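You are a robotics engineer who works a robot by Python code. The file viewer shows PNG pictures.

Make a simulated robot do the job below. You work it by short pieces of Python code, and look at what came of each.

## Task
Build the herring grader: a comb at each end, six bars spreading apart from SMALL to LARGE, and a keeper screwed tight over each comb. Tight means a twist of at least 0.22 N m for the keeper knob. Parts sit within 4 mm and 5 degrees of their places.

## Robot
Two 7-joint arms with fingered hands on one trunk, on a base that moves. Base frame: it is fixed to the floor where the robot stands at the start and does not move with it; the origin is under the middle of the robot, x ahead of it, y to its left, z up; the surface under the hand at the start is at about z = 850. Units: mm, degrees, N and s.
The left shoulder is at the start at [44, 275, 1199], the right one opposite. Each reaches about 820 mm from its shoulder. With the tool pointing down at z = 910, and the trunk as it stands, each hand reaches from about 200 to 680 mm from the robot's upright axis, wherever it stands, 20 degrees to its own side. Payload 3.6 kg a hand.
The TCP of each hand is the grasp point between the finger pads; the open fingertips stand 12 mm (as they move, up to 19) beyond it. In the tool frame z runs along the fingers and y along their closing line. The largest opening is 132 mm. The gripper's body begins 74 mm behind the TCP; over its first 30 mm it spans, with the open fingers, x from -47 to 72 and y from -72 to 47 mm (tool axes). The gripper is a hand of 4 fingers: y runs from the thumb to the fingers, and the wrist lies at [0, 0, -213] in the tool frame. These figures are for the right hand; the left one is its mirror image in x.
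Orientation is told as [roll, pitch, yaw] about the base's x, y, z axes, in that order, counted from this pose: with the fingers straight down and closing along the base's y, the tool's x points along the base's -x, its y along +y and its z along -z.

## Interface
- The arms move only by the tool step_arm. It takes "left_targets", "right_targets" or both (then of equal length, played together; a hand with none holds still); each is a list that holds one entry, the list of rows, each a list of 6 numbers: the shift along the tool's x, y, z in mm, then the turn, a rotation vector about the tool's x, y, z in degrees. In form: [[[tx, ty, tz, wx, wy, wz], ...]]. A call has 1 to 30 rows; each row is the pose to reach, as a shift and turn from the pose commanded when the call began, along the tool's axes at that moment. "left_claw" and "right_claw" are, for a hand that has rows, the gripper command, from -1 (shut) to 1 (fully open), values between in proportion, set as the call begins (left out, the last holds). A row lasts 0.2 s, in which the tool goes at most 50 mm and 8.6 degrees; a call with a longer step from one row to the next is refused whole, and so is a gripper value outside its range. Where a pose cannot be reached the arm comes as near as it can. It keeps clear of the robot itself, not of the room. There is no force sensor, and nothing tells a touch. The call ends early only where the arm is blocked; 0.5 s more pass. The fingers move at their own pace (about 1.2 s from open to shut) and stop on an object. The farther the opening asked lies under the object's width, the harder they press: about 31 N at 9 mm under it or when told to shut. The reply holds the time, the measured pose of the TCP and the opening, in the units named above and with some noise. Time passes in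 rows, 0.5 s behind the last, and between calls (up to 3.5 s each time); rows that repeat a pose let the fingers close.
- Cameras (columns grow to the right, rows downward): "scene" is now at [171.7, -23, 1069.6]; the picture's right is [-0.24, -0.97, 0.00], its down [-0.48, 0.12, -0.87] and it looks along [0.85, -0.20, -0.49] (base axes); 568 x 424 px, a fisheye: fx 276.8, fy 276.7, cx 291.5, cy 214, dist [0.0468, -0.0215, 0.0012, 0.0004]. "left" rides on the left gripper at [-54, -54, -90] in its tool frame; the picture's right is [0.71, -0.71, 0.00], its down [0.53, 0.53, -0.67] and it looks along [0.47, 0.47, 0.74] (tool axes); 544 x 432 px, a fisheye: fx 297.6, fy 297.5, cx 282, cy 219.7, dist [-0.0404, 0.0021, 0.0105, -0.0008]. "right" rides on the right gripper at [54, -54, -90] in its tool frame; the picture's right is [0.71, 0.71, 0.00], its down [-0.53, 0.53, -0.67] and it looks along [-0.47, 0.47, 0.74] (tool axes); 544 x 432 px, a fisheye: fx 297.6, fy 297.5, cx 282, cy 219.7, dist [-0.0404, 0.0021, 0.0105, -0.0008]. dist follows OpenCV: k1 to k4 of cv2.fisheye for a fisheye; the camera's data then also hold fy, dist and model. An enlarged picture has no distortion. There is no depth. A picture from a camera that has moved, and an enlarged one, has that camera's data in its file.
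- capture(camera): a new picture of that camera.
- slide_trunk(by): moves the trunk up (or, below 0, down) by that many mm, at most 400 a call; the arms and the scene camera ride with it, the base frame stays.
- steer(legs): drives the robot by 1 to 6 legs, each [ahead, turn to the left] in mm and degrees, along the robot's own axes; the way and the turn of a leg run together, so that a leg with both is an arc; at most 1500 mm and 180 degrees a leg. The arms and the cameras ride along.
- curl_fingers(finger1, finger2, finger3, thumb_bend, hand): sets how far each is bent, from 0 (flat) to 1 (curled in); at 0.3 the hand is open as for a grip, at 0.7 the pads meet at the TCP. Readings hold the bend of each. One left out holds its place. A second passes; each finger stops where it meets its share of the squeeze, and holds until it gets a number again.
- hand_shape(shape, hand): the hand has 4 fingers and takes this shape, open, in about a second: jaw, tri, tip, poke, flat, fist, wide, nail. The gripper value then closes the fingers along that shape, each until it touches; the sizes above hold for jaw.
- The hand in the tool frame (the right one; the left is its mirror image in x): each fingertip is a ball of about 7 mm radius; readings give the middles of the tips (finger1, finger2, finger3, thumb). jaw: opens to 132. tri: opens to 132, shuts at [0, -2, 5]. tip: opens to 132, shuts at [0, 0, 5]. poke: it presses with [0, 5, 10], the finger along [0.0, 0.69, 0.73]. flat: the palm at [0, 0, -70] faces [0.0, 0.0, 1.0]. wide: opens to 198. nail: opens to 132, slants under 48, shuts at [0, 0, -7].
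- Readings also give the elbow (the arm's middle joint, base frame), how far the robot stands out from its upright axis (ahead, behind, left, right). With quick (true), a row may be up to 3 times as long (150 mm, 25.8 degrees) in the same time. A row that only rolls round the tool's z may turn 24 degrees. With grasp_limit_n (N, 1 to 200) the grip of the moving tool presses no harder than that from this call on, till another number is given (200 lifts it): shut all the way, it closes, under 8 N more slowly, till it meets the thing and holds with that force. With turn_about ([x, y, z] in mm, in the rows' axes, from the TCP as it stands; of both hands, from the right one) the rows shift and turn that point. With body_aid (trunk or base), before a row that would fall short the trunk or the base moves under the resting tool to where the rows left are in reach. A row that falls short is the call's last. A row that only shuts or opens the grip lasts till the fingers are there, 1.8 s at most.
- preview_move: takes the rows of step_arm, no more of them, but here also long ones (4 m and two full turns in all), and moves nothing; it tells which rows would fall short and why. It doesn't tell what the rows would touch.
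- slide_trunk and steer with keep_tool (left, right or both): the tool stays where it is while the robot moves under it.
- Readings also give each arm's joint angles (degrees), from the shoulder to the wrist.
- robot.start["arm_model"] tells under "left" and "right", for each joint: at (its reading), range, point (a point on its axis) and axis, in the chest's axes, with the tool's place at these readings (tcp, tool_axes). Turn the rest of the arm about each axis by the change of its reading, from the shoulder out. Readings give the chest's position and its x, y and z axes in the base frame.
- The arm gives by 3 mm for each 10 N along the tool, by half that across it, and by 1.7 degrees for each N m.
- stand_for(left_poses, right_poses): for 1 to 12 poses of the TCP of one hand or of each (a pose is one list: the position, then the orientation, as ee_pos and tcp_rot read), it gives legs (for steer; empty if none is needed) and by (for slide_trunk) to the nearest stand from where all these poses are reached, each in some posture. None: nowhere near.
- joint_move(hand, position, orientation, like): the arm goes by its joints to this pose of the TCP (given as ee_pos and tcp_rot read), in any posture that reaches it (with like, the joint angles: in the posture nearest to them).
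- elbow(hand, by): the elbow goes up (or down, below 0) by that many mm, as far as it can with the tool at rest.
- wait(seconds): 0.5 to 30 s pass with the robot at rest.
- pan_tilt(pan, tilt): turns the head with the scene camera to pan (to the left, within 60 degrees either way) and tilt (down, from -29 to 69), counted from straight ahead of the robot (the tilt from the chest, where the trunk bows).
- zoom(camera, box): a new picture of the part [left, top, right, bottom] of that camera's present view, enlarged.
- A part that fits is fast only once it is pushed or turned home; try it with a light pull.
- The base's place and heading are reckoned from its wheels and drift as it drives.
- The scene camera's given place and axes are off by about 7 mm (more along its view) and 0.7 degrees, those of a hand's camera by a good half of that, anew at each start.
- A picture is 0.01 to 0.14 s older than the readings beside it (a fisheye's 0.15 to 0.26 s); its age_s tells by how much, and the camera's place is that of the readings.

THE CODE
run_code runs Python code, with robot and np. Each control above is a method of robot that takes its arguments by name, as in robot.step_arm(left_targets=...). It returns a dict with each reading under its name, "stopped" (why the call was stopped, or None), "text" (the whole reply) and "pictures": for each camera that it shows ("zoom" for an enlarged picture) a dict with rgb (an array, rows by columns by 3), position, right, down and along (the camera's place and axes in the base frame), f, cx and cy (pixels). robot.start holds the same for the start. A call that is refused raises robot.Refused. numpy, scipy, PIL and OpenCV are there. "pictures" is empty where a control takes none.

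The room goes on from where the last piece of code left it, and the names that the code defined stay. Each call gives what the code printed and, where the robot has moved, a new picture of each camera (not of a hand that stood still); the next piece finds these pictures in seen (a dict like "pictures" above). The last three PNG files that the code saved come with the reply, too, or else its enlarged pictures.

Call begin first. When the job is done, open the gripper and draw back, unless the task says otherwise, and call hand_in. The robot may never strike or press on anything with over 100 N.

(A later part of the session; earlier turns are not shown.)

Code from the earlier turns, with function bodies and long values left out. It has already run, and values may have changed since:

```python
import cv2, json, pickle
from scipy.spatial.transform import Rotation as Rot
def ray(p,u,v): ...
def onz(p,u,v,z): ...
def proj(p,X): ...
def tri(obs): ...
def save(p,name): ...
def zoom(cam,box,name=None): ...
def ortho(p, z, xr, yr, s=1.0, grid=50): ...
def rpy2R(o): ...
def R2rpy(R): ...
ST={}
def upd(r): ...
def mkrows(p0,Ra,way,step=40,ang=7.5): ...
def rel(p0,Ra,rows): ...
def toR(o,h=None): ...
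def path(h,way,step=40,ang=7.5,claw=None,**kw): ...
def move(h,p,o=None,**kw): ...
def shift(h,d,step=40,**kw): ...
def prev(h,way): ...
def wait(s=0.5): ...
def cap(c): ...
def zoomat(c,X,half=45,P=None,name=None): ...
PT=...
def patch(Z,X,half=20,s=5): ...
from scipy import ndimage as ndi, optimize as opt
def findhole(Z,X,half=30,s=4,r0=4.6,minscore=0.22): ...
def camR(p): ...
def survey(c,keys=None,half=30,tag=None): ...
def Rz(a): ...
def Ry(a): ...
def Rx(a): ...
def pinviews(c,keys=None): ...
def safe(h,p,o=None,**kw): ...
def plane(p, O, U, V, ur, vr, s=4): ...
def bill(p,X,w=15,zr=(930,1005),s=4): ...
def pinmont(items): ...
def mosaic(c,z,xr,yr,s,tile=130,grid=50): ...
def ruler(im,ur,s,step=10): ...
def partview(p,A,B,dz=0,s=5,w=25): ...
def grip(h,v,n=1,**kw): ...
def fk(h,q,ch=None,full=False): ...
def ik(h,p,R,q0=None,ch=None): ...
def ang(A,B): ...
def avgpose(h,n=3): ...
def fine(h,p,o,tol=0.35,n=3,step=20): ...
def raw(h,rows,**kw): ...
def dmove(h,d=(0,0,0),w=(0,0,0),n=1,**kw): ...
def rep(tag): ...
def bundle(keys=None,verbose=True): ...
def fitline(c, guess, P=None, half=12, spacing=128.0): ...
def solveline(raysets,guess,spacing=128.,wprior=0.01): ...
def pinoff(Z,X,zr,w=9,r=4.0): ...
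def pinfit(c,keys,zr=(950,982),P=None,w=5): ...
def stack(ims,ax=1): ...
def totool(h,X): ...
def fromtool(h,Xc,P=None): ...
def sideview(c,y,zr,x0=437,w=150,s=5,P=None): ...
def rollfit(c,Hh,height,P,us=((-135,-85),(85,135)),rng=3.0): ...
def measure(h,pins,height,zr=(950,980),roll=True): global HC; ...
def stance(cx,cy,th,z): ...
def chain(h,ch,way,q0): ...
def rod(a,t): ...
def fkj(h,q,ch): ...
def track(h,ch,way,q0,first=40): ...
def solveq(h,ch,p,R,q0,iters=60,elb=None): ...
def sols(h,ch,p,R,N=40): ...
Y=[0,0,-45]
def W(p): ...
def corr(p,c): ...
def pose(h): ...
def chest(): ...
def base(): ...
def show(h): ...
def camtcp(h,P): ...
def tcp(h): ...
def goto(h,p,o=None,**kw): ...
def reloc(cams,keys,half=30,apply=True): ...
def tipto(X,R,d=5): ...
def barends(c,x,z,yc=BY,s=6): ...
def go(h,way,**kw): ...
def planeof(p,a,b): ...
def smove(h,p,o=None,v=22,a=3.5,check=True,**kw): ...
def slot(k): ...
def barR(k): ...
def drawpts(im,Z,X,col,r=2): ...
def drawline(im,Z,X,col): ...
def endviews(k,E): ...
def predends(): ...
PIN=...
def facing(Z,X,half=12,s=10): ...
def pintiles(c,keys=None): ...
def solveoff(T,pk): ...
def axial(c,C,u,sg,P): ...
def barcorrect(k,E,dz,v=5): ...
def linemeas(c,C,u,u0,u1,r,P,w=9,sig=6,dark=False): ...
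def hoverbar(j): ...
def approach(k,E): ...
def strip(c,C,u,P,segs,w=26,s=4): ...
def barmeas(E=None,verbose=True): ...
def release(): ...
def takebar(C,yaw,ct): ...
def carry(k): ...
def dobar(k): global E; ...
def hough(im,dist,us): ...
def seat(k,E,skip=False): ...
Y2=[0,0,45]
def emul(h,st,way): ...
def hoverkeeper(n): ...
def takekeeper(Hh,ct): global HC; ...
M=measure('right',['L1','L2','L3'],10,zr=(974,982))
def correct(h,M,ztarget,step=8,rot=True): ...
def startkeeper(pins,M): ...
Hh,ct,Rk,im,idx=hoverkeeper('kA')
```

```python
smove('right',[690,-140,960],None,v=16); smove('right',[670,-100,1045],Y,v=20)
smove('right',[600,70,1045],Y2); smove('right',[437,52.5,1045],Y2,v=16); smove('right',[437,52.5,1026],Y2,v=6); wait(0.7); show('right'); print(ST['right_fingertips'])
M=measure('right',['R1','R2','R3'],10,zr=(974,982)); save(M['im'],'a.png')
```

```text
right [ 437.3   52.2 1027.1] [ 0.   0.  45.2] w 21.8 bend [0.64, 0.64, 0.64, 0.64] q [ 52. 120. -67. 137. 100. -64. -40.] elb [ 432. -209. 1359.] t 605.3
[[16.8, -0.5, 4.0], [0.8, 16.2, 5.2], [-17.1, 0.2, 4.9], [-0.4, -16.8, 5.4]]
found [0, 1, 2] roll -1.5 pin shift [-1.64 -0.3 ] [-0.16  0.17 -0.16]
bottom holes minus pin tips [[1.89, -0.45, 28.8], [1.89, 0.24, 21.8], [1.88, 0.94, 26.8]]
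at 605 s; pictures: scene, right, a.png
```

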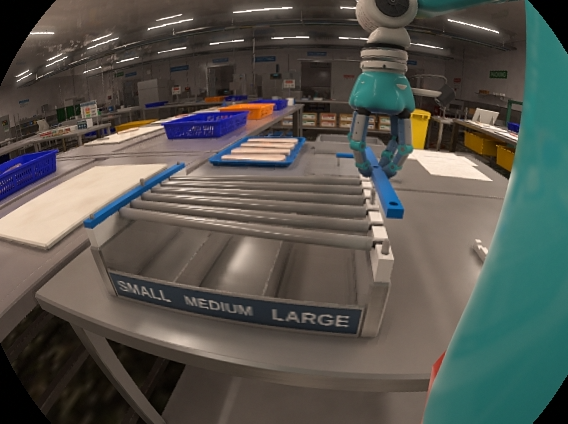

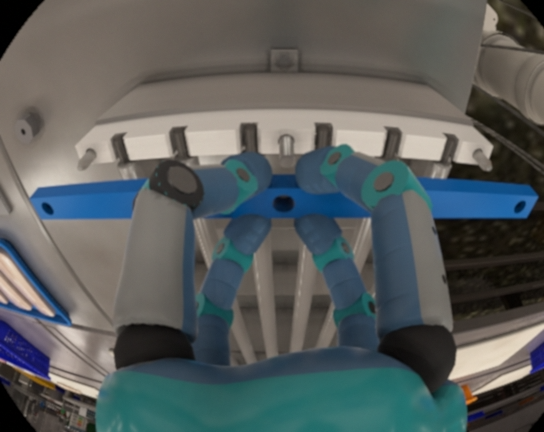

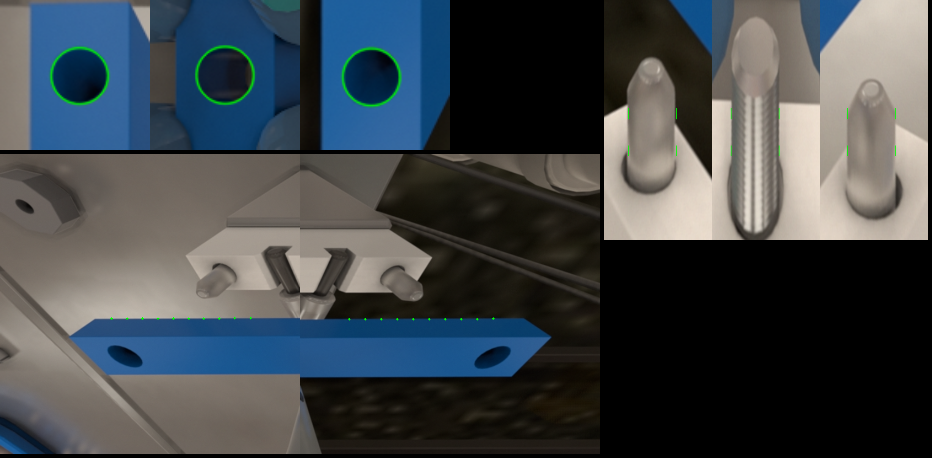

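```python
save(startkeeper(['R1','R2','R3'],M),'a.png')
```

```text
move [ -1.99   0.09 -14.06] turn [-1.5  -0.45 -0.31]
found [0, 1, 2] roll -0.3 pin shift [-2.88 -0.34] [ 0.05 -0.05  0.05]
bottom holes minus pin tips [[0.09, 0.61, 14.49], [0.08, 0.84, 8.12], [0.08, 1.07, 13.74]]
right [435.1  52.  992.2] [-0.8  0.7 44.8] w 21.2 bend [0.65, 0.64, 0.64, 0.64] q [ 48. 116. -69. 137.  93. -61. -36.] elb [ 448. -195. 1349.] t 610.6
[[16.8, -0.5, 4.0], [-1.3, 17.3, 4.2], [-17.1, 0.2, 4.9], [-0.4, -16.8, 5.4]]
at 611 s; pictures: scene, right, a.png
```

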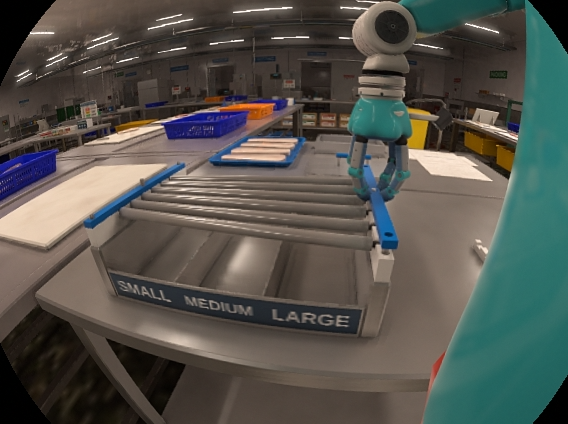

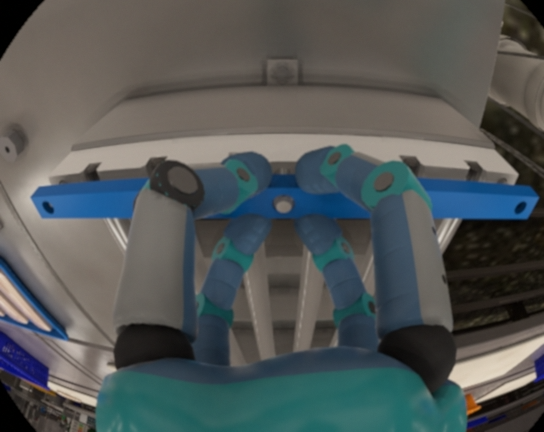

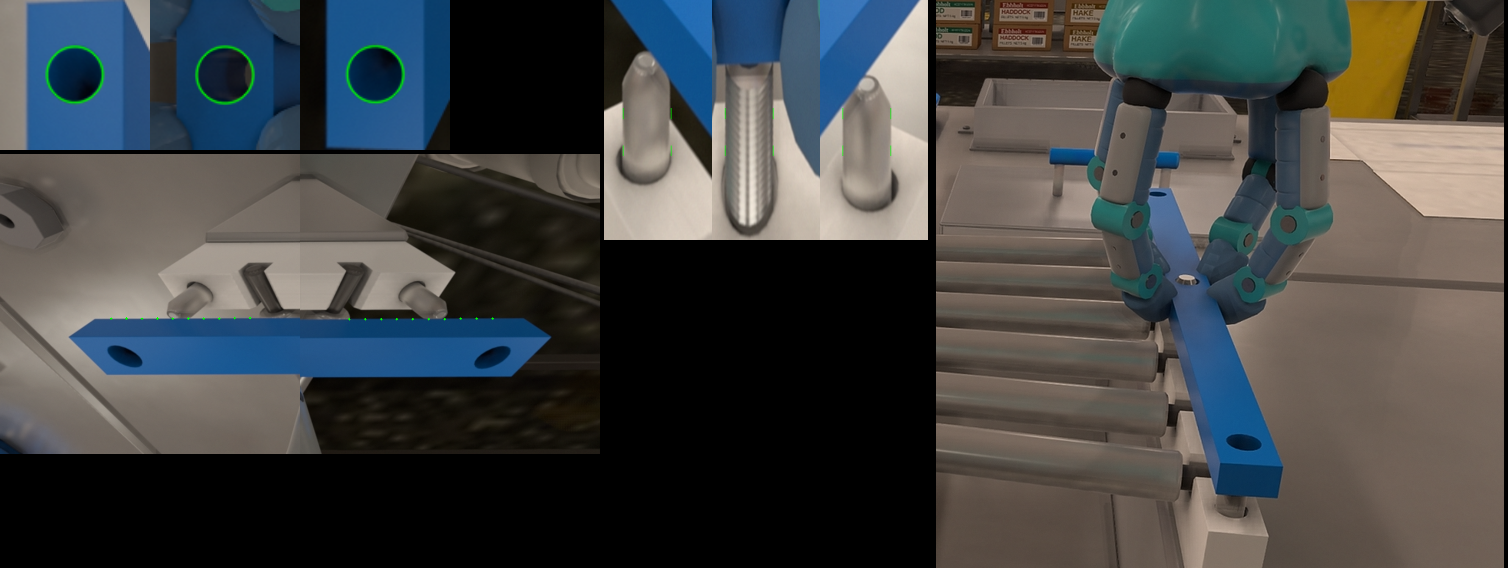

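```python
dmove('right',[0,0,-4.5],n=3); wait(0.5); grip('right',-0.35); wait(0.5)
dmove('right',[0,0,65],n=6); wait(0.7)
i1=sideview('right',44.5,(935,1005),s=5)
smove('right',[640,55,1055],[0,0,0],v=30,right_claw=0.3); smove('right',[735,56,960],Y,v=20); wait(0.7); show('right')
P=corr(cap('right'),'right'); Z=corr(zoomat('right',PT['n1'],50,P),'right'); res,im,sc=findhole(Z,np.array(PT['n1']),30); print(res,camtcp('right',P))
Zs=corr(zoomat('scene',np.array(PT['n1'])-[0,0,10],45),'scene'); b1,_=bill(Z,PT['n1'],30,(840,900),6); b2,_=bill(Zs,PT['n1'],30,(840,900),6)
save(stack([i1,stack([cv2.resize(im,(360,360)),b1,b2,cv2.resize(Z['rgb'],(360,360))])],0),'a.png')
```

```text
right [735.8  56.3 959.6] [  0.4   0.2 -45. ] w 84.7 bend [0.44, 0.44, 0.44, 0.45] q [ 50.  88. -71.  53. 109. -73.  -7.] elb [ 500.  -93. 1248.] t 623.0
(array([744.97,  55.42, 874.32]), np.float64(4.316908370231967)) [735.46  55.3  960.69]
at 623 s; pictures: scene, right, a.png
```

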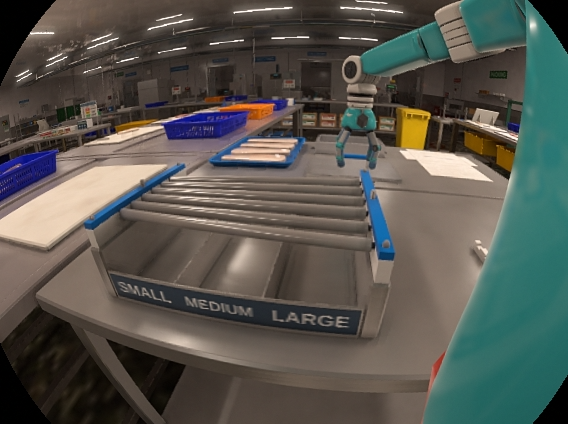

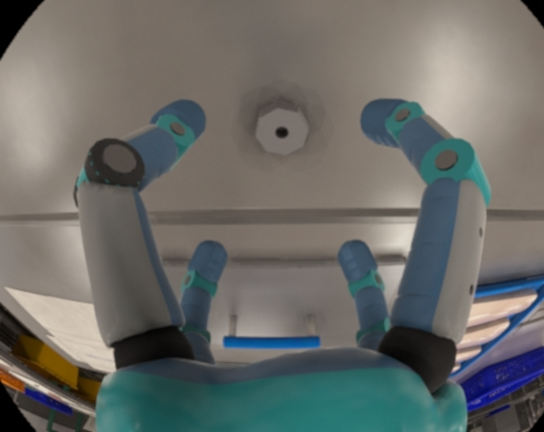

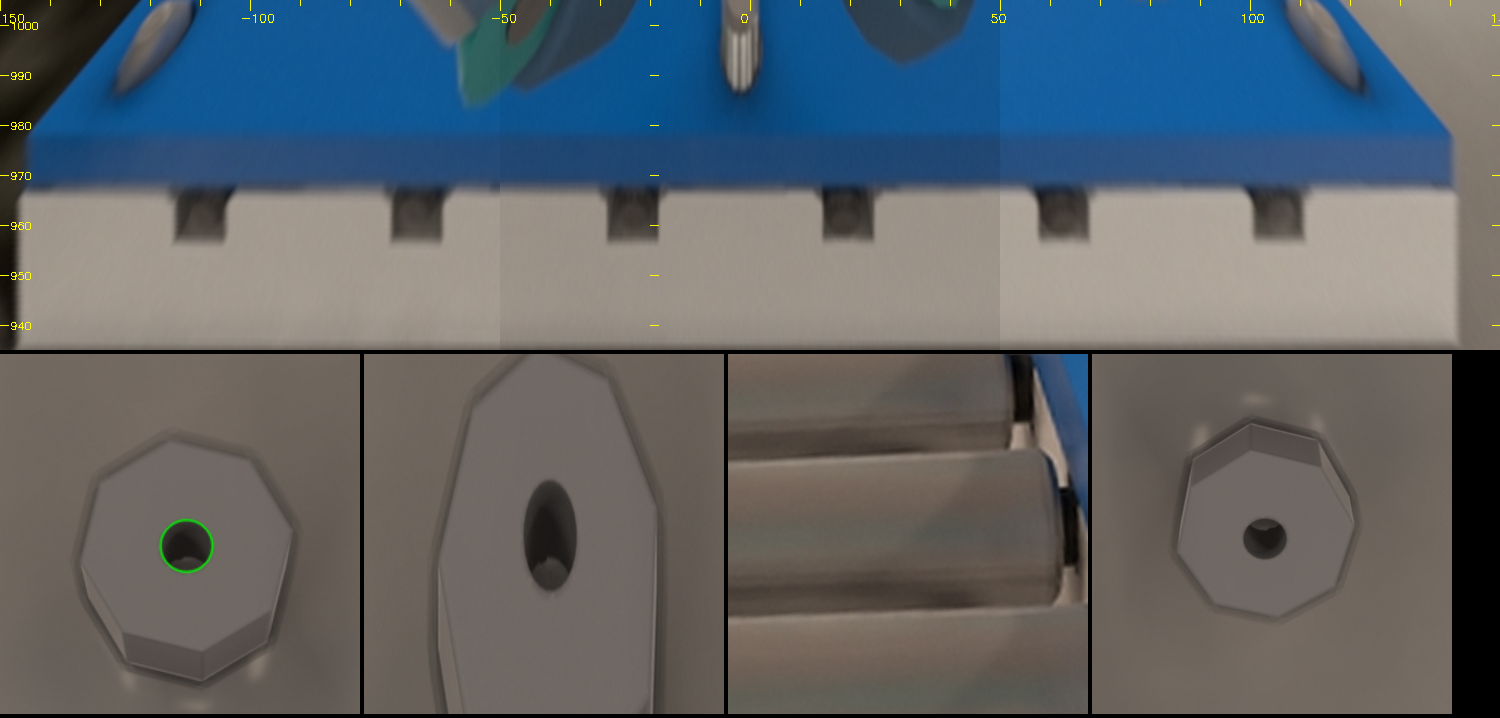

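```python
def octfit(Z,X,s=6,half=26):
    im=patch(Z,X,half,s); g=cv2.GaussianBlur(im.astype(np.float32),(0,0),1.2); gy,gx=np.gradient(g,axis=0),np.gradient(g,axis=1)
    def pts(q):
        out=[];nn=[]
        for k in range(8):
            a=np.radians(q[2]+45*k); n=np.array([np.cos(a),np.sin(a)]); t=np.array([-n[1],n[0]])
            for w in np.linspace(-5,5,9): out.append(q[:2]+n*q[3]+t*w); nn.append(n)
        return np.array(out),np.array(nn)
    def score(q):
        p,n=pts(q); r=(half-p[:,0])*s-0.5; c=(half-p[:,1])*s-0.5
        v=np.stack([ndi.map_coordinates(gy[...,k],[r,c],order=1)*n[:,0]+ndi.map_coordinates(gx[...,k],[r,c],order=1)*n[:,1] for k in range(3)],1)
        return -np.sqrt(np.linalg.norm(v,axis=1)).mean()
    q=min(([0,0,a,r] for a in np.arange(0,45,1.5) for r in np.arange(15.6,17.7,0.15)),key=lambda q:score(np.array(q,float)))
    q=opt.minimize(score,np.array(q,float),method='Nelder-Mead',options=dict(initial_simplex=np.array(q)+np.vstack([np.zeros(4),np.diag([.2,.2,1,.1])]))).x
    im=np.clip(im*1.4,0,255).astype(np.uint8)
    for p in pts(q)[0][::2]: cv2.circle(im,(int(round((half-p[1])*s-.5)),int(round((half-p[0])*s-.5))),1,(0,255,0),-1)
    return q,im
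def seeknob(X,half=20):
    P=corr(cap('right'),'right'); Z=corr(zoomat('right',X,70,P),'right'); res,im,sc=findhole(Z,np.array(X,float),half,r0=4.3,minscore=0.1)
    if res is None: return None,None,None,im,P
    q,im2=octfit(Z,res[0]); print('hole',res[0],round(res[1],2),'oct',q,'camtcp',camtcp('right',P)); return res[0],res[1],q,stack([im,im2]),P
X,r,q,im,P=seeknob(PT['n1']); yawk=(q[2]+67.5)%45-67.5; print(yawk)
smove('right',pose('right')[0]+np.r_[X[:2],910]-camtcp('right',P),[0,0,yawk],v=12,right_claw=0.0); wait(0.7); show('right')
X2,r2,q2,im2,P2=seeknob(X); save(stack([im,im2]),'a.png')
```

```text
hole [744.98  55.42 874.32] 4.29 oct [ 0.01 -0.06 30.98 16.39] camtcp [735.46  55.3  960.69]
-59.02071703279182
right [745.6  56.2 908.1] [ -0.3  -0.2 -58.8] w 65.8 bend [0.5, 0.5, 0.5, 0.5] q [ 48.  80. -72.  42. 109. -71.   2.] elb [ 499.  -69. 1211.] t 625.2
hole [744.71  54.69 874.32] 4.28 oct [ 0.08  0.01 30.86 16.47] camtcp [744.39  54.88 910.01]
at 625 s; pictures: scene, right, a.png
```

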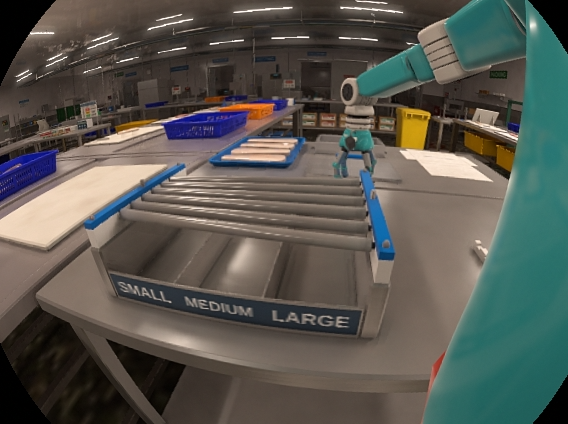

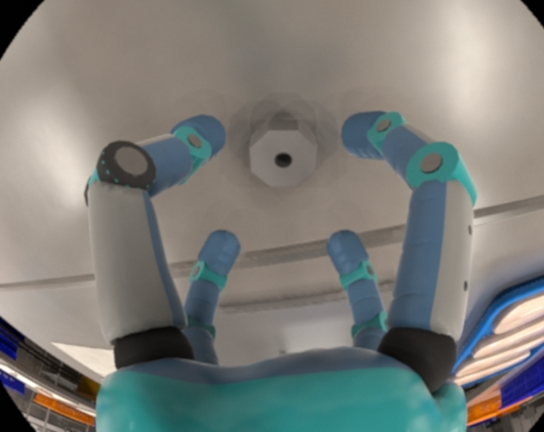

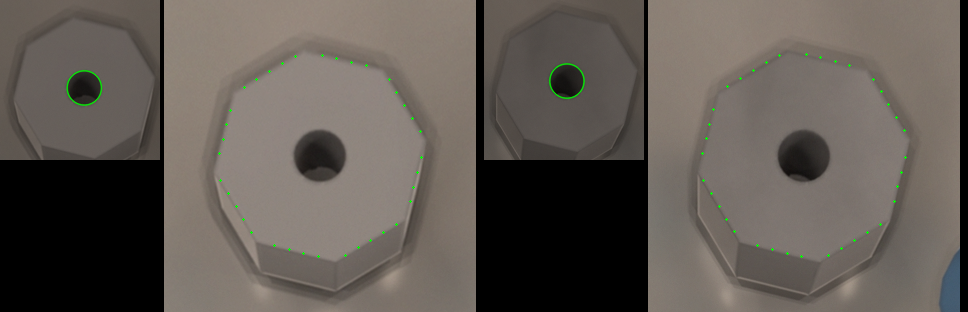

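```python
dmove('right',[0.3,-0.2,-36.5],n=7); wait(0.6); show('right')
X3,r3,q3,im3,P3=seeknob(X2)
grip('right',-0.7,grasp_limit_n=18); wait(1.0); print(ST['right_gripper_width'],ST['right_fingertips'])
dmove('right',[0,0,25],n=5); wait(0.6); print(ST['right_gripper_width'],ST['right_fingertips'])
X4,r4,q4,im4,P4=seeknob(X3+[0,0,25]); save(stack([im3,im4]),'a.png')
```

```text
right [745.7  55.6 872.9] [ -0.3  -0.2 -58.8] w 65.8 bend [0.5, 0.5, 0.5, 0.5] q [ 45.  74. -71.  35. 109. -69.  -2.] elb [ 496.  -56. 1184.] t 627.5
hole [745.2   55.47 874.32] 4.29 oct [ 0.    0.01 31.09 16.42] camtcp [745.9   55.07 873.61]
31.2 [[20.6, 0.1, 4.0], [-0.4, 20.4, 5.4], [-20.7, 0.2, 4.2], [-1.0, -20.3, 4.1]]
31.2 [[20.6, 0.1, 4.0], [-0.4, 20.4, 5.4], [-20.7, 0.2, 4.2], [-1.0, -20.3, 4.1]]
hole [746.97  54.98 899.32] 4.34 oct [ 0.04  0.04 31.5  16.62] camtcp [745.69  54.87 898.61]
at 632 s; pictures: scene, right, a.png
```

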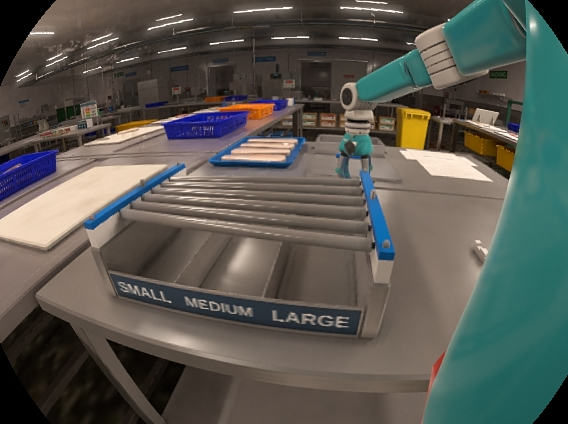

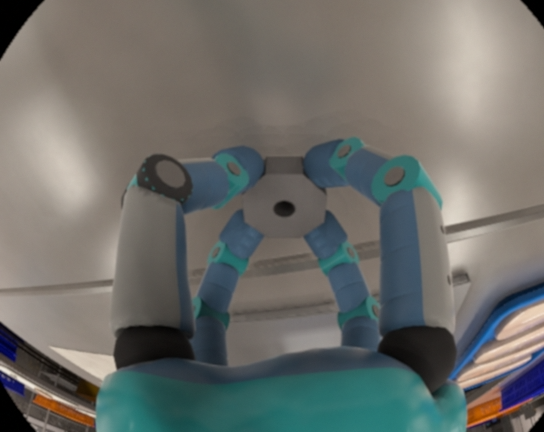

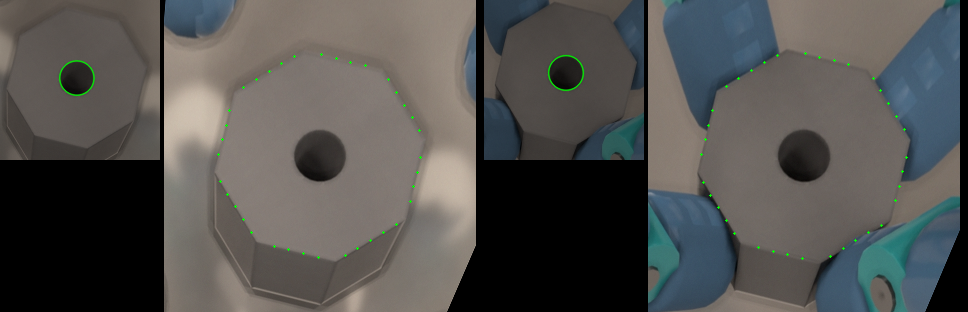

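```python
KC=(X4-P4['position'])@camR(P4)
robot.pan_tilt(pan=-28,tilt=15)
smove('right',[735,56,960],None,v=16); smove('right',[690,80,1060],Y,v=20)
smove('right',[560,260,1060],[0,0,0]); smove('right',[436,433,1060],Y2); smove('right',[436,433,1046],Y2,v=6); wait(0.7); show('right')
def knobview(stud,zr=(975,1060)):
    p=tcp('right')[0]; S=np.array(PIN[stud]); out=[]
    for c in('scene','right'):
        Z=corr(zoomat(c,(p+S)/2-[0,0,5],45 if c=='scene' else 90),c); im,U=bill(Z,S,30,zr,8); im=np.clip(im*1.4,0,255).astype(np.uint8); im=ruler(im,(-30,30),8,5)
        for z in range(980,zr[1],10): cv2.line(im,(0,(zr[1]-z)*8),(10,(zr[1]-z)*8),(255,255,0),1); cv2.putText(im,str(z),(12,(zr[1]-z)*8+4),0,0.4,(255,255,0),1)
        out.append(im); print(c,'U',U)
    return stack(out)
P=corr(cap('right'),'right'); X5,r5,q5,im5,P5=seeknob(fromtool('right',KC,P))
save(stack([knobview('L2'),im5]),'a.png')
```

```text
right [ 437.2  433.  1046.6] [-0.  -0.1 44.8] w 31.1 bend [0.62, 0.62, 0.62, 0.61] q [ 83.  46. -71.  60.  91. -92. -41.] elb [ 429.  141. 1252.] t 645.2
hole [ 438.09  432.99 1048.44] 4.32 oct [-0.   -0.01  0.21 16.59] camtcp [ 438.36  432.07 1047.99]
scene U [ 0.57 -0.82  0.  ]
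right U [1.   0.03 0.  ]
at 645 s; pictures: scene, right, a.png
```

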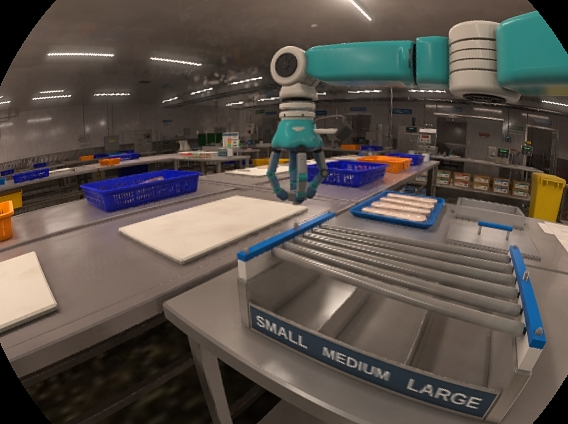

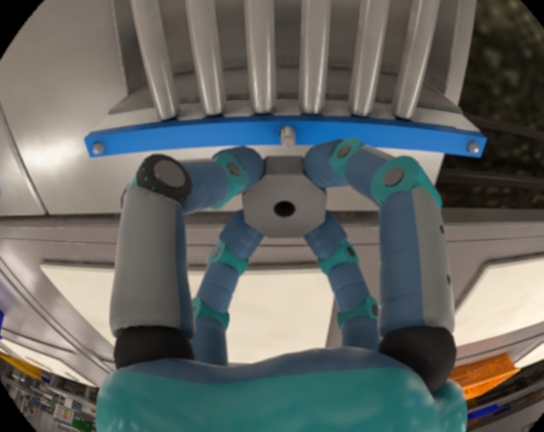

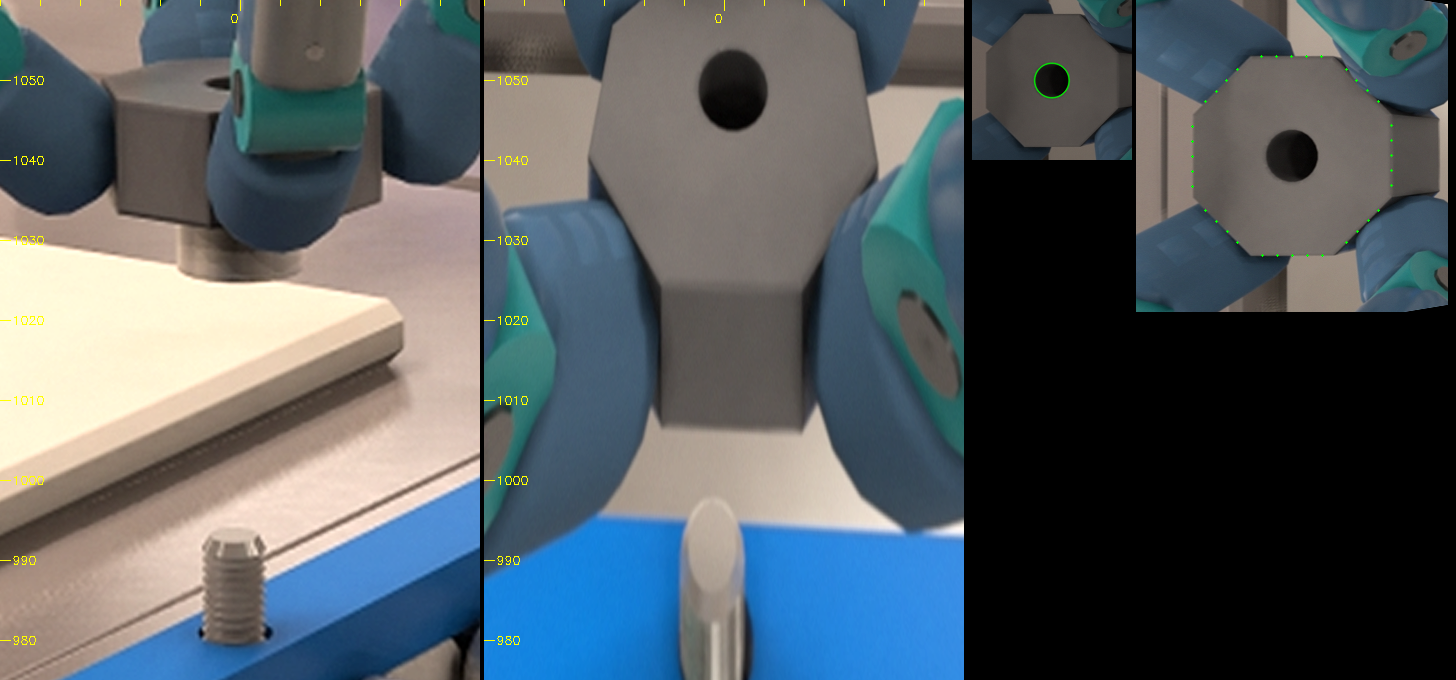

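```python
dmove('right',[-2.6,-1.1,-30],n=8); wait(0.7); show('right')
P=corr(cap('right'),'right'); X5,r5,q5,im5,P5=seeknob(fromtool('right',KC,P))
T2,i2,_=pintiles('right',['L1','L3'])
save(stack([knobview('L2',(975,1030)),stack([i2,im5],0)]),'a.png'); print(T2)
```

```text
right [ 434.4  431.4 1014.9] [-0.  -0.1 44.8] w 31.1 bend [0.62, 0.62, 0.62, 0.61] q [ 80.  46. -71.  62.  90. -89. -40.] elb [ 429.  142. 1238.] t 648.0
hole [ 435.23  431.75 1018.53] 4.33 oct [ 0.    0.04  0.7  16.65] camtcp [ 435.65  430.8  1017.99]
scene U [ 0.57 -0.82  0.  ]
right U [ 1.   -0.01  0.  ]
{'L1': (array([ 0.52,  0.85, -0.  ]), array([-0.54,  0.33,  0.77])), 'L3': (array([ 0.51, -0.86,  0.  ]), array([0.54, 0.32, 0.78]))}
at 648 s; pictures: scene, right, a.png
```

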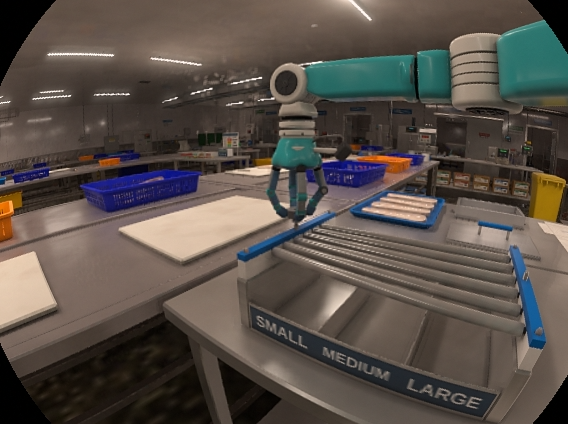

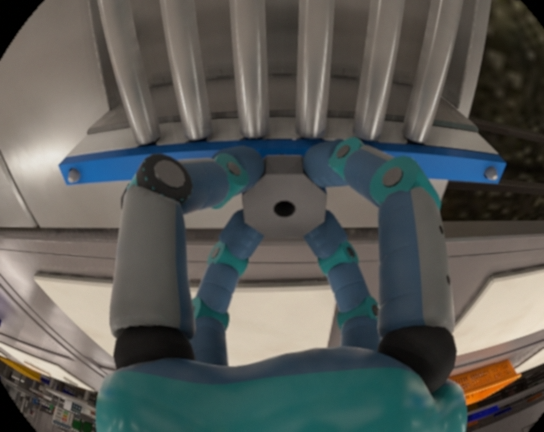

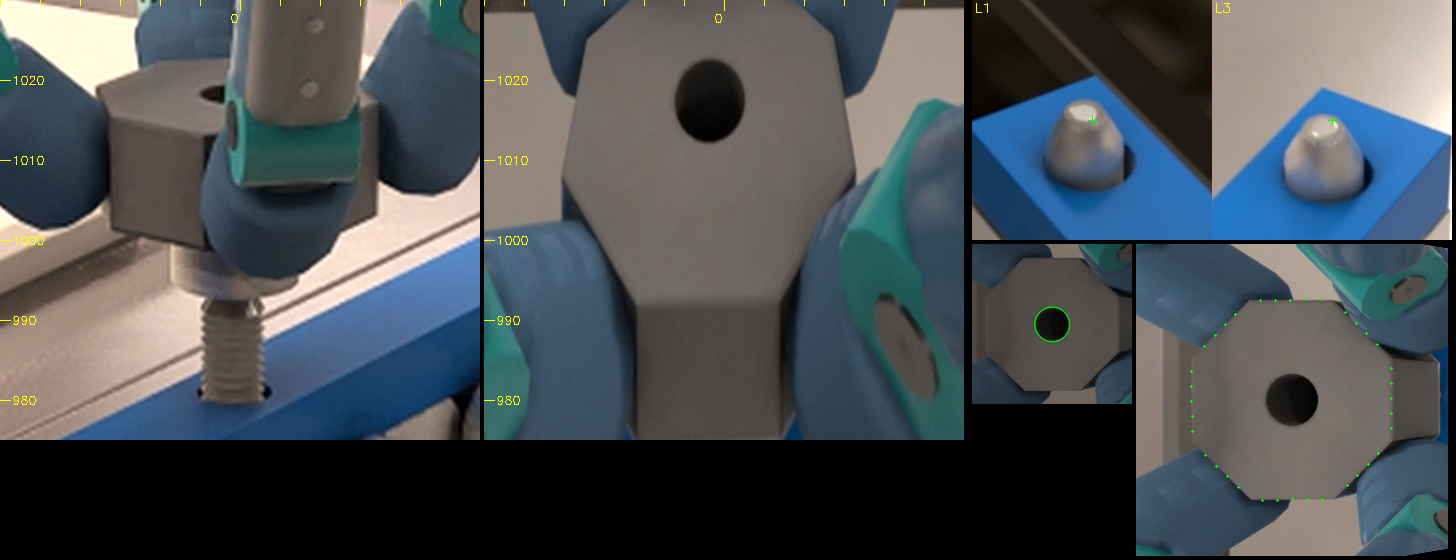

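```python
def roll(deg,dz=0.0,per=20,claw=None,**kw):
    # deg>0 = clockwise seen from above (about tool +z, which points down); dz>0 = down
    left=deg; out=None
    while abs(left)>1e-6:
        part=np.clip(left,-170,170); n=int(np.ceil(abs(part)/per)); z=dz*part/deg
        rows=[[0,0,float(z*(i+1)/n),0,0,float(part*(i+1)/n)] for i in range(n)]
        if claw is not None: kw['right_claw']=claw
        out=raw('right',rows,**kw); left-=part
        if out.get('stopped'): print(out['text'][:300]); break
    return out
def sview(stud,zr=(975,1025),s=8,w=28):
    S=np.array(PIN[stud]); Z=corr(zoomat('scene',S+[0,0,8],45),'scene'); im,U=bill(Z,S,w,zr,s); im=np.clip(im*1.4,0,255).astype(np.uint8); im=ruler(im,(-w,w),s,5)
    for z in range(980,zr[1],5): cv2.line(im,(0,(zr[1]-z)*s),(10,(zr[1]-z)*s),(255,255,0),1); cv2.putText(im,str(z),(12,(zr[1]-z)*s+4),0,0.35,(255,255,0),1)
    return im
dmove('right',[0,0,1.5]); roll(-120,per=15); wait(0.7); show('right'); i1=sview('L2')
save(i1,'a.png')
```

```text
right [ 434.6  430.8 1017.4] [  0.3  -0.3 165.1] w 31.6 bend [0.62, 0.62, 0.62, 0.61] q [  80.   46.  -71.   61.   90.  -89. -160.] elb [ 433.  141. 1238.] t 651.8
at 652 s; pictures: scene, right, a.png
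```

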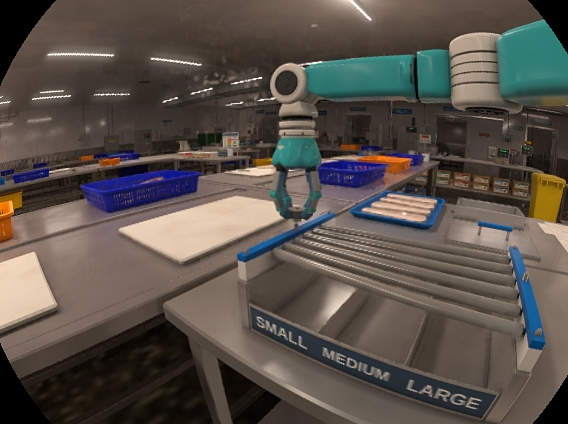

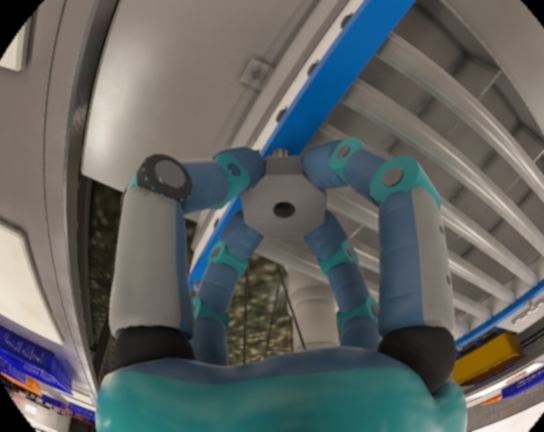

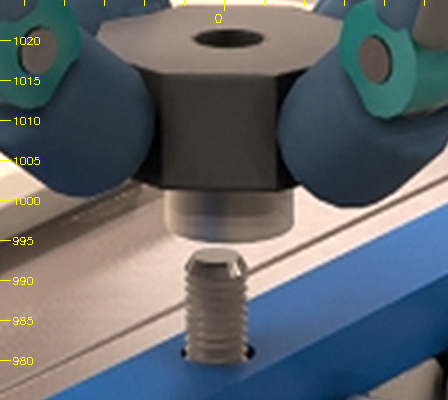

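```python
save(knobview('L2',(970,1030)),'a.png')
```

```text
scene U [ 0.57 -0.82  0.  ]
right U [-0.51  0.86  0.  ]
at 652 s; pictures: a.png
```

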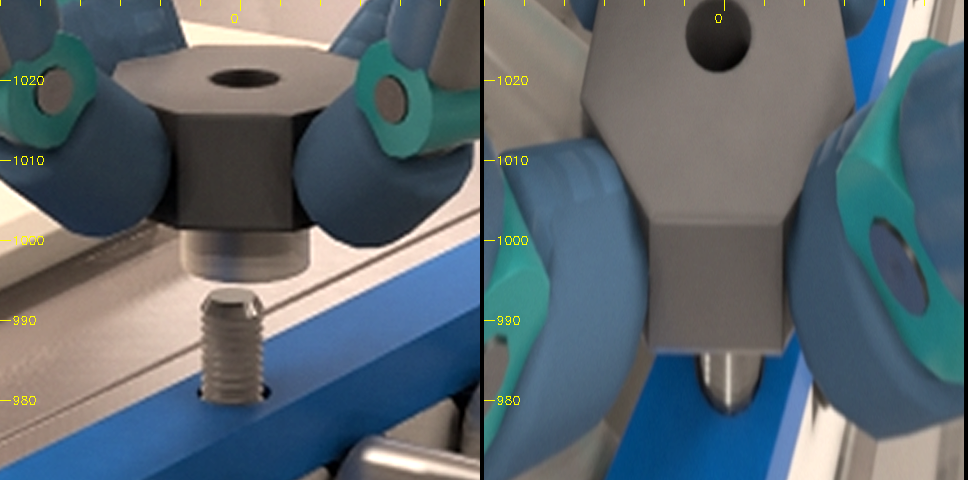

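```python
dmove('right',[0.3,2.0,-1.5],n=2); wait(0.6); i1=sview('L2'); show('right')
dmove('right',[0,0,-4.0],n=4); wait(0.6); i2=sview('L2'); show('right'); print(ST['right_fingertips'])
save(stack([i1,i2]),'a.png')
```

```text
right [ 434.6  433.6 1015.8] [  0.3  -0.3 165.1] w 31.6 bend [0.62, 0.62, 0.62, 0.61] q [  80.   45.  -71.   60.   90.  -89. -160.] elb [ 428.  142. 1240.] t 653.3
right [ 435.1  434.4 1012.1] [  0.3  -0.2 165.1] w 31.6 bend [0.62, 0.62, 0.62, 0.61] q [  80.   45.  -71.   60.   90.  -89. -161.] elb [ 428.  145. 1236.] t 655.2
[[20.3, 0.1, 4.3], [0.0, 20.6, 4.8], [-20.7, 0.2, 4.2], [-1.0, -20.3, 4.1]]
at 655 s; pictures: scene, right, a.png
```

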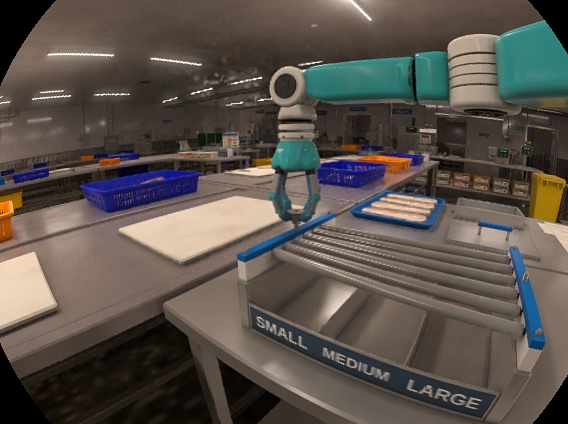

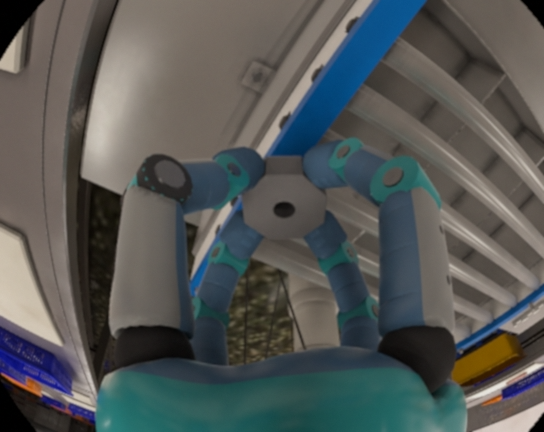

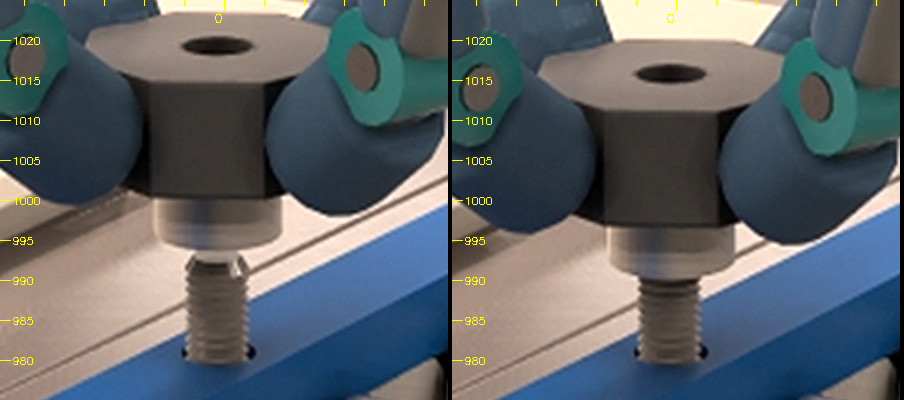

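```python
def ktop(stud,z0):
    # height of the knob's top from its hole in the scene camera
    S=np.array(PIN[stud]); Z=corr(zoomat('scene',S+[0,0,8],45),'scene'); im,U=bill(Z,S,10,(z0-8,z0+8),8); g=cv2.GaussianBlur(im.astype(np.float32).mean(2),(0,0),1.0)
    sc=ndi.uniform_filter(g,(12,48))-0.5*(np.roll(ndi.uniform_filter(g,(6,48)),16,0)+np.roll(ndi.uniform_filter(g,(6,48)),-16,0)); sc[:18]=99; sc[-18:]=99
    r,c=np.unravel_index(sc.argmin(),sc.shape); return round(z0+8-(r+0.5)/8,2),round((c+0.5)/8-10,2)
ims=[]
dmove('right',[0,0,-2.0],n=2); wait(0.6); ims.append(sview('L2',s=6)); show('right'); print(ktop('L2',1015))
for i in range(2):
    roll(160,dz=0.7,per=16,turn_about=[-0.7,0.7,0]); wait(0.6); ims.append(sview('L2',s=6)); show('right'); print(ktop('L2',1014),ST['right_fingertips']); ims.append(cv2.resize(cap('right')['rgb'][120:300,190:370],(300,300)))
save(stack(ims),'a.png')
```

```text
right [ 435.3  432.8 1011.6] [  0.3  -0.3 165.1] w 31.6 bend [0.62, 0.62, 0.62, 0.61] q [  80.   45.  -71.   60.   90.  -88. -161.] elb [ 429.  143. 1236.] t 656.7
(np.float64(1013.81), np.float64(-1.06))
right [ 433.8  432.  1009.9] [-0.3  0.2  5. ] w 31.1 bend [0.62, 0.62, 0.62, 0.61] q [ 79.  45. -70.  61.  89. -89.   0.] elb [ 430.  141. 1232.] t 659.8
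(np.float64(1012.56), np.float64(-2.06)) [[20.1, -0.5, 5.5], [-0.1, 21.0, 4.6], [-21.5, 0.4, 4.1], [-1.0, -20.3, 4.1]]
right [ 433.7  434.4 1009.6] [   0.2   -0.3 -154.8] w 31.3 bend [0.62, 0.62, 0.62, 0.61] q [ 80.  45. -71.  60.  90. -88. 159.] elb [ 427.  143. 1230.] t 662.9
(np.float64(1012.06), np.float64(2.44)) [[19.5, 0.5, 3.7], [-0.1, 21.0, 3.5], [-20.5, 0.3, 4.4], [0.8, -18.8, 4.5]]
at 663 s; pictures: scene, right, a.png
```

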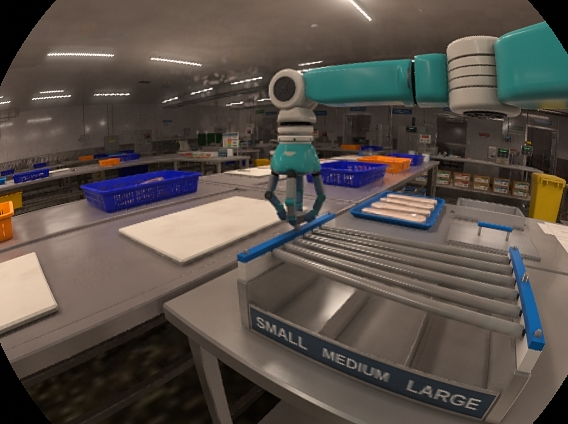

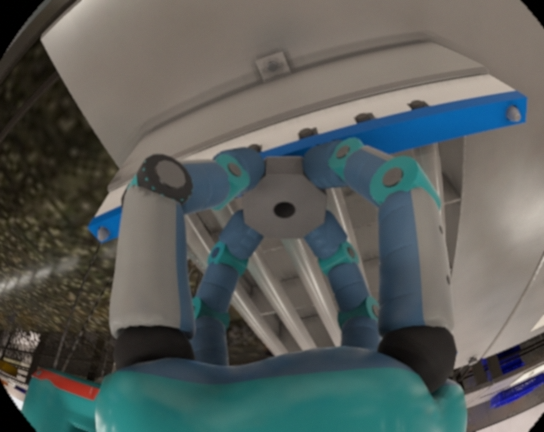

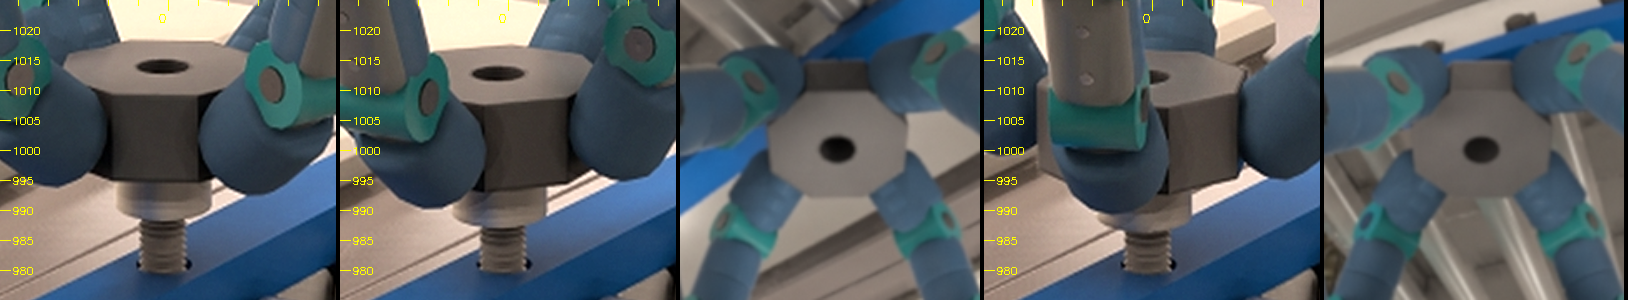

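```python
grip('right',-0.1); wait(0.6); ims=[sview('L2')]; show('right')
roll(-315,per=22); wait(0.6); ims.append(sview('L2')); show('right'); print(ktop('L2',1011))
X5,r5,q5,im5,P5=seeknob([435.3,432.5,1012.5]); ims.append(im5); save(stack(ims),'a.png')
```

```text
right [ 433.5  434.7 1009.8] [   0.1   -0.3 -154.8] w 58.4 bend [0.52, 0.52, 0.52, 0.52] q [ 80.  45. -71.  60.  90. -88. 159.] elb [ 426.  143. 1231.] t 664.7
right [ 433.3  434.7 1009.6] [  0.1  -0.2 160. ] w 58.4 bend [0.52, 0.52, 0.52, 0.52] q [  81.   45.  -73.   60.   92.  -87. -155.] elb [ 428.  146. 1237.] t 669.1
(np.float64(1008.69), np.float64(-1.19))
hole [ 436.47  433.41 1012.5 ] 4.12 oct [ 0.07  0.   25.53 16.  ] camtcp [ 433.78  433.6  1010.38]
at 669 s; pictures: scene, right, a.png
```

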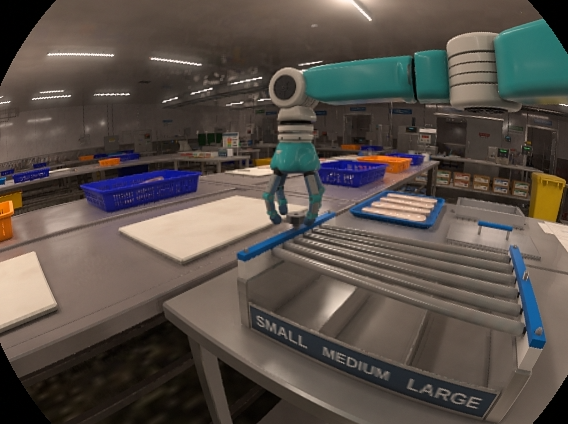

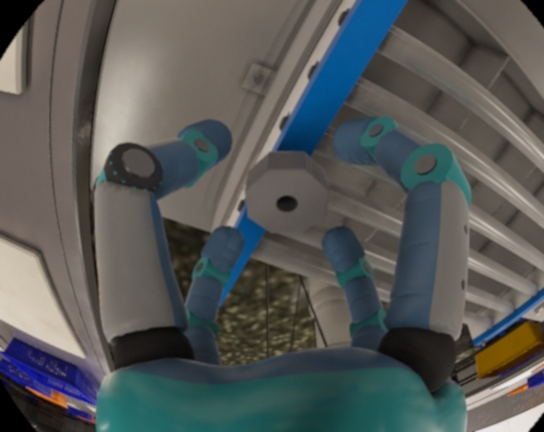

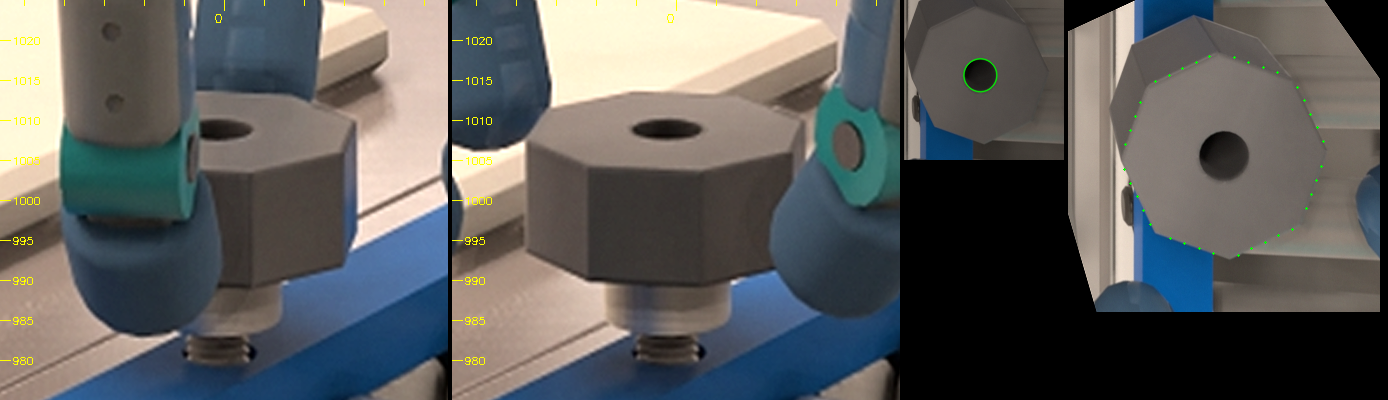

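```python
def knobpose(guess):
    X,r,q,im,P=seeknob(guess); k=16.6/q[3]; Xc=X+np.r_[q[:2],0]; Xt=P['position']+(Xc-P['position'])*k
    return Xt,q[2],camtcp('right',P),im
def octfit(Z,X,s=6,half=26,_f=octfit): return _f(Z,X,s,half)
def regrip(guess,force=18,claw=-0.7,dzt=-1.0):
    Xt,a,ct,im=knobpose(guess); yaw=R2rpy(pose('right')[1])[2]; dy=(a-yaw+22.5)%45-22.5
    if ST['right_joint angles'][6]-dy<-168: dy-=45
    d=Xt+[0,0,dzt]-ct; print('knob',Xt,'flat',round(a,1),'shift',d,'dyaw',round(dy,1))
    R=pose('right')[1]; w=Rot.from_matrix(rpy2R([0,0,yaw+dy])@R.T).as_rotvec(degrees=True)
    dmove('right',d,w,n=max(2,int(abs(dy)/7)+1)); wait(0.5)
    grip('right',claw,grasp_limit_n=force); wait(0.7); print(ST['right_gripper_width'],ST['right_fingertips'])
    return Xt,a
Xt,a=regrip([435,432.5,1009.5]); ims=[]
for i in range(2):
    roll(157.5,dz=0.8,per=16); wait(0.6); ims.append(sview('L2',s=6)); show('right'); print(ST['right_fingertips']); ims.append(cv2.resize(cap('right')['rgb'][120:300,190:370],(300,300)))
grip('right',-0.1); roll(-315,per=22); wait(0.6); print(ktop('L2',1008)); ims.append(sview('L2',s=6))
save(stack(ims),'a.png')
```

```text
hole [ 434.24  432.26 1009.5 ] 4.27 oct [ 0.06  0.   25.06 16.56] camtcp [ 433.78  433.6  1010.38]
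knob [ 434.13  432.18 1009.27] flat 25.1 shift [ 0.35 -1.42 -2.11] dyaw 0.1
27.1 [[21.2, -0.6, 4.8], [-0.4, 20.8, 5.5], [-19.7, -0.3, 5.4], [-0.8, -20.6, 5.1]]
right [ 434.7  432.6 1005.6] [-0.4  0.   2.7] w 27.1 bend [0.62, 0.62, 0.62, 0.62] q [ 80.  45. -73.  61.  91. -87.   2.] elb [ 427.  144. 1240.] t 675.4
[[21.2, -0.6, 4.8], [-0.4, 20.8, 5.5], [-19.7, -0.3, 5.4], [-0.8, -20.6, 5.1]]
right [ 433.5  432.4 1005.1] [   0.    -0.3 -154.8] w 27.1 bend [0.62, 0.62, 0.62, 0.62] q [ 79.  45. -71.  61.  89. -88. 160.] elb [ 430.  141. 1234.] t 678.5
[[20.3, 0.3, 4.8], [-0.4, 20.8, 5.5], [-19.7, -0.3, 5.4], [-0.8, -20.6, 5.1]]
(np.float64(1007.56), np.float64(-1.06))
at 685 s; pictures: scene, right, a.png
```

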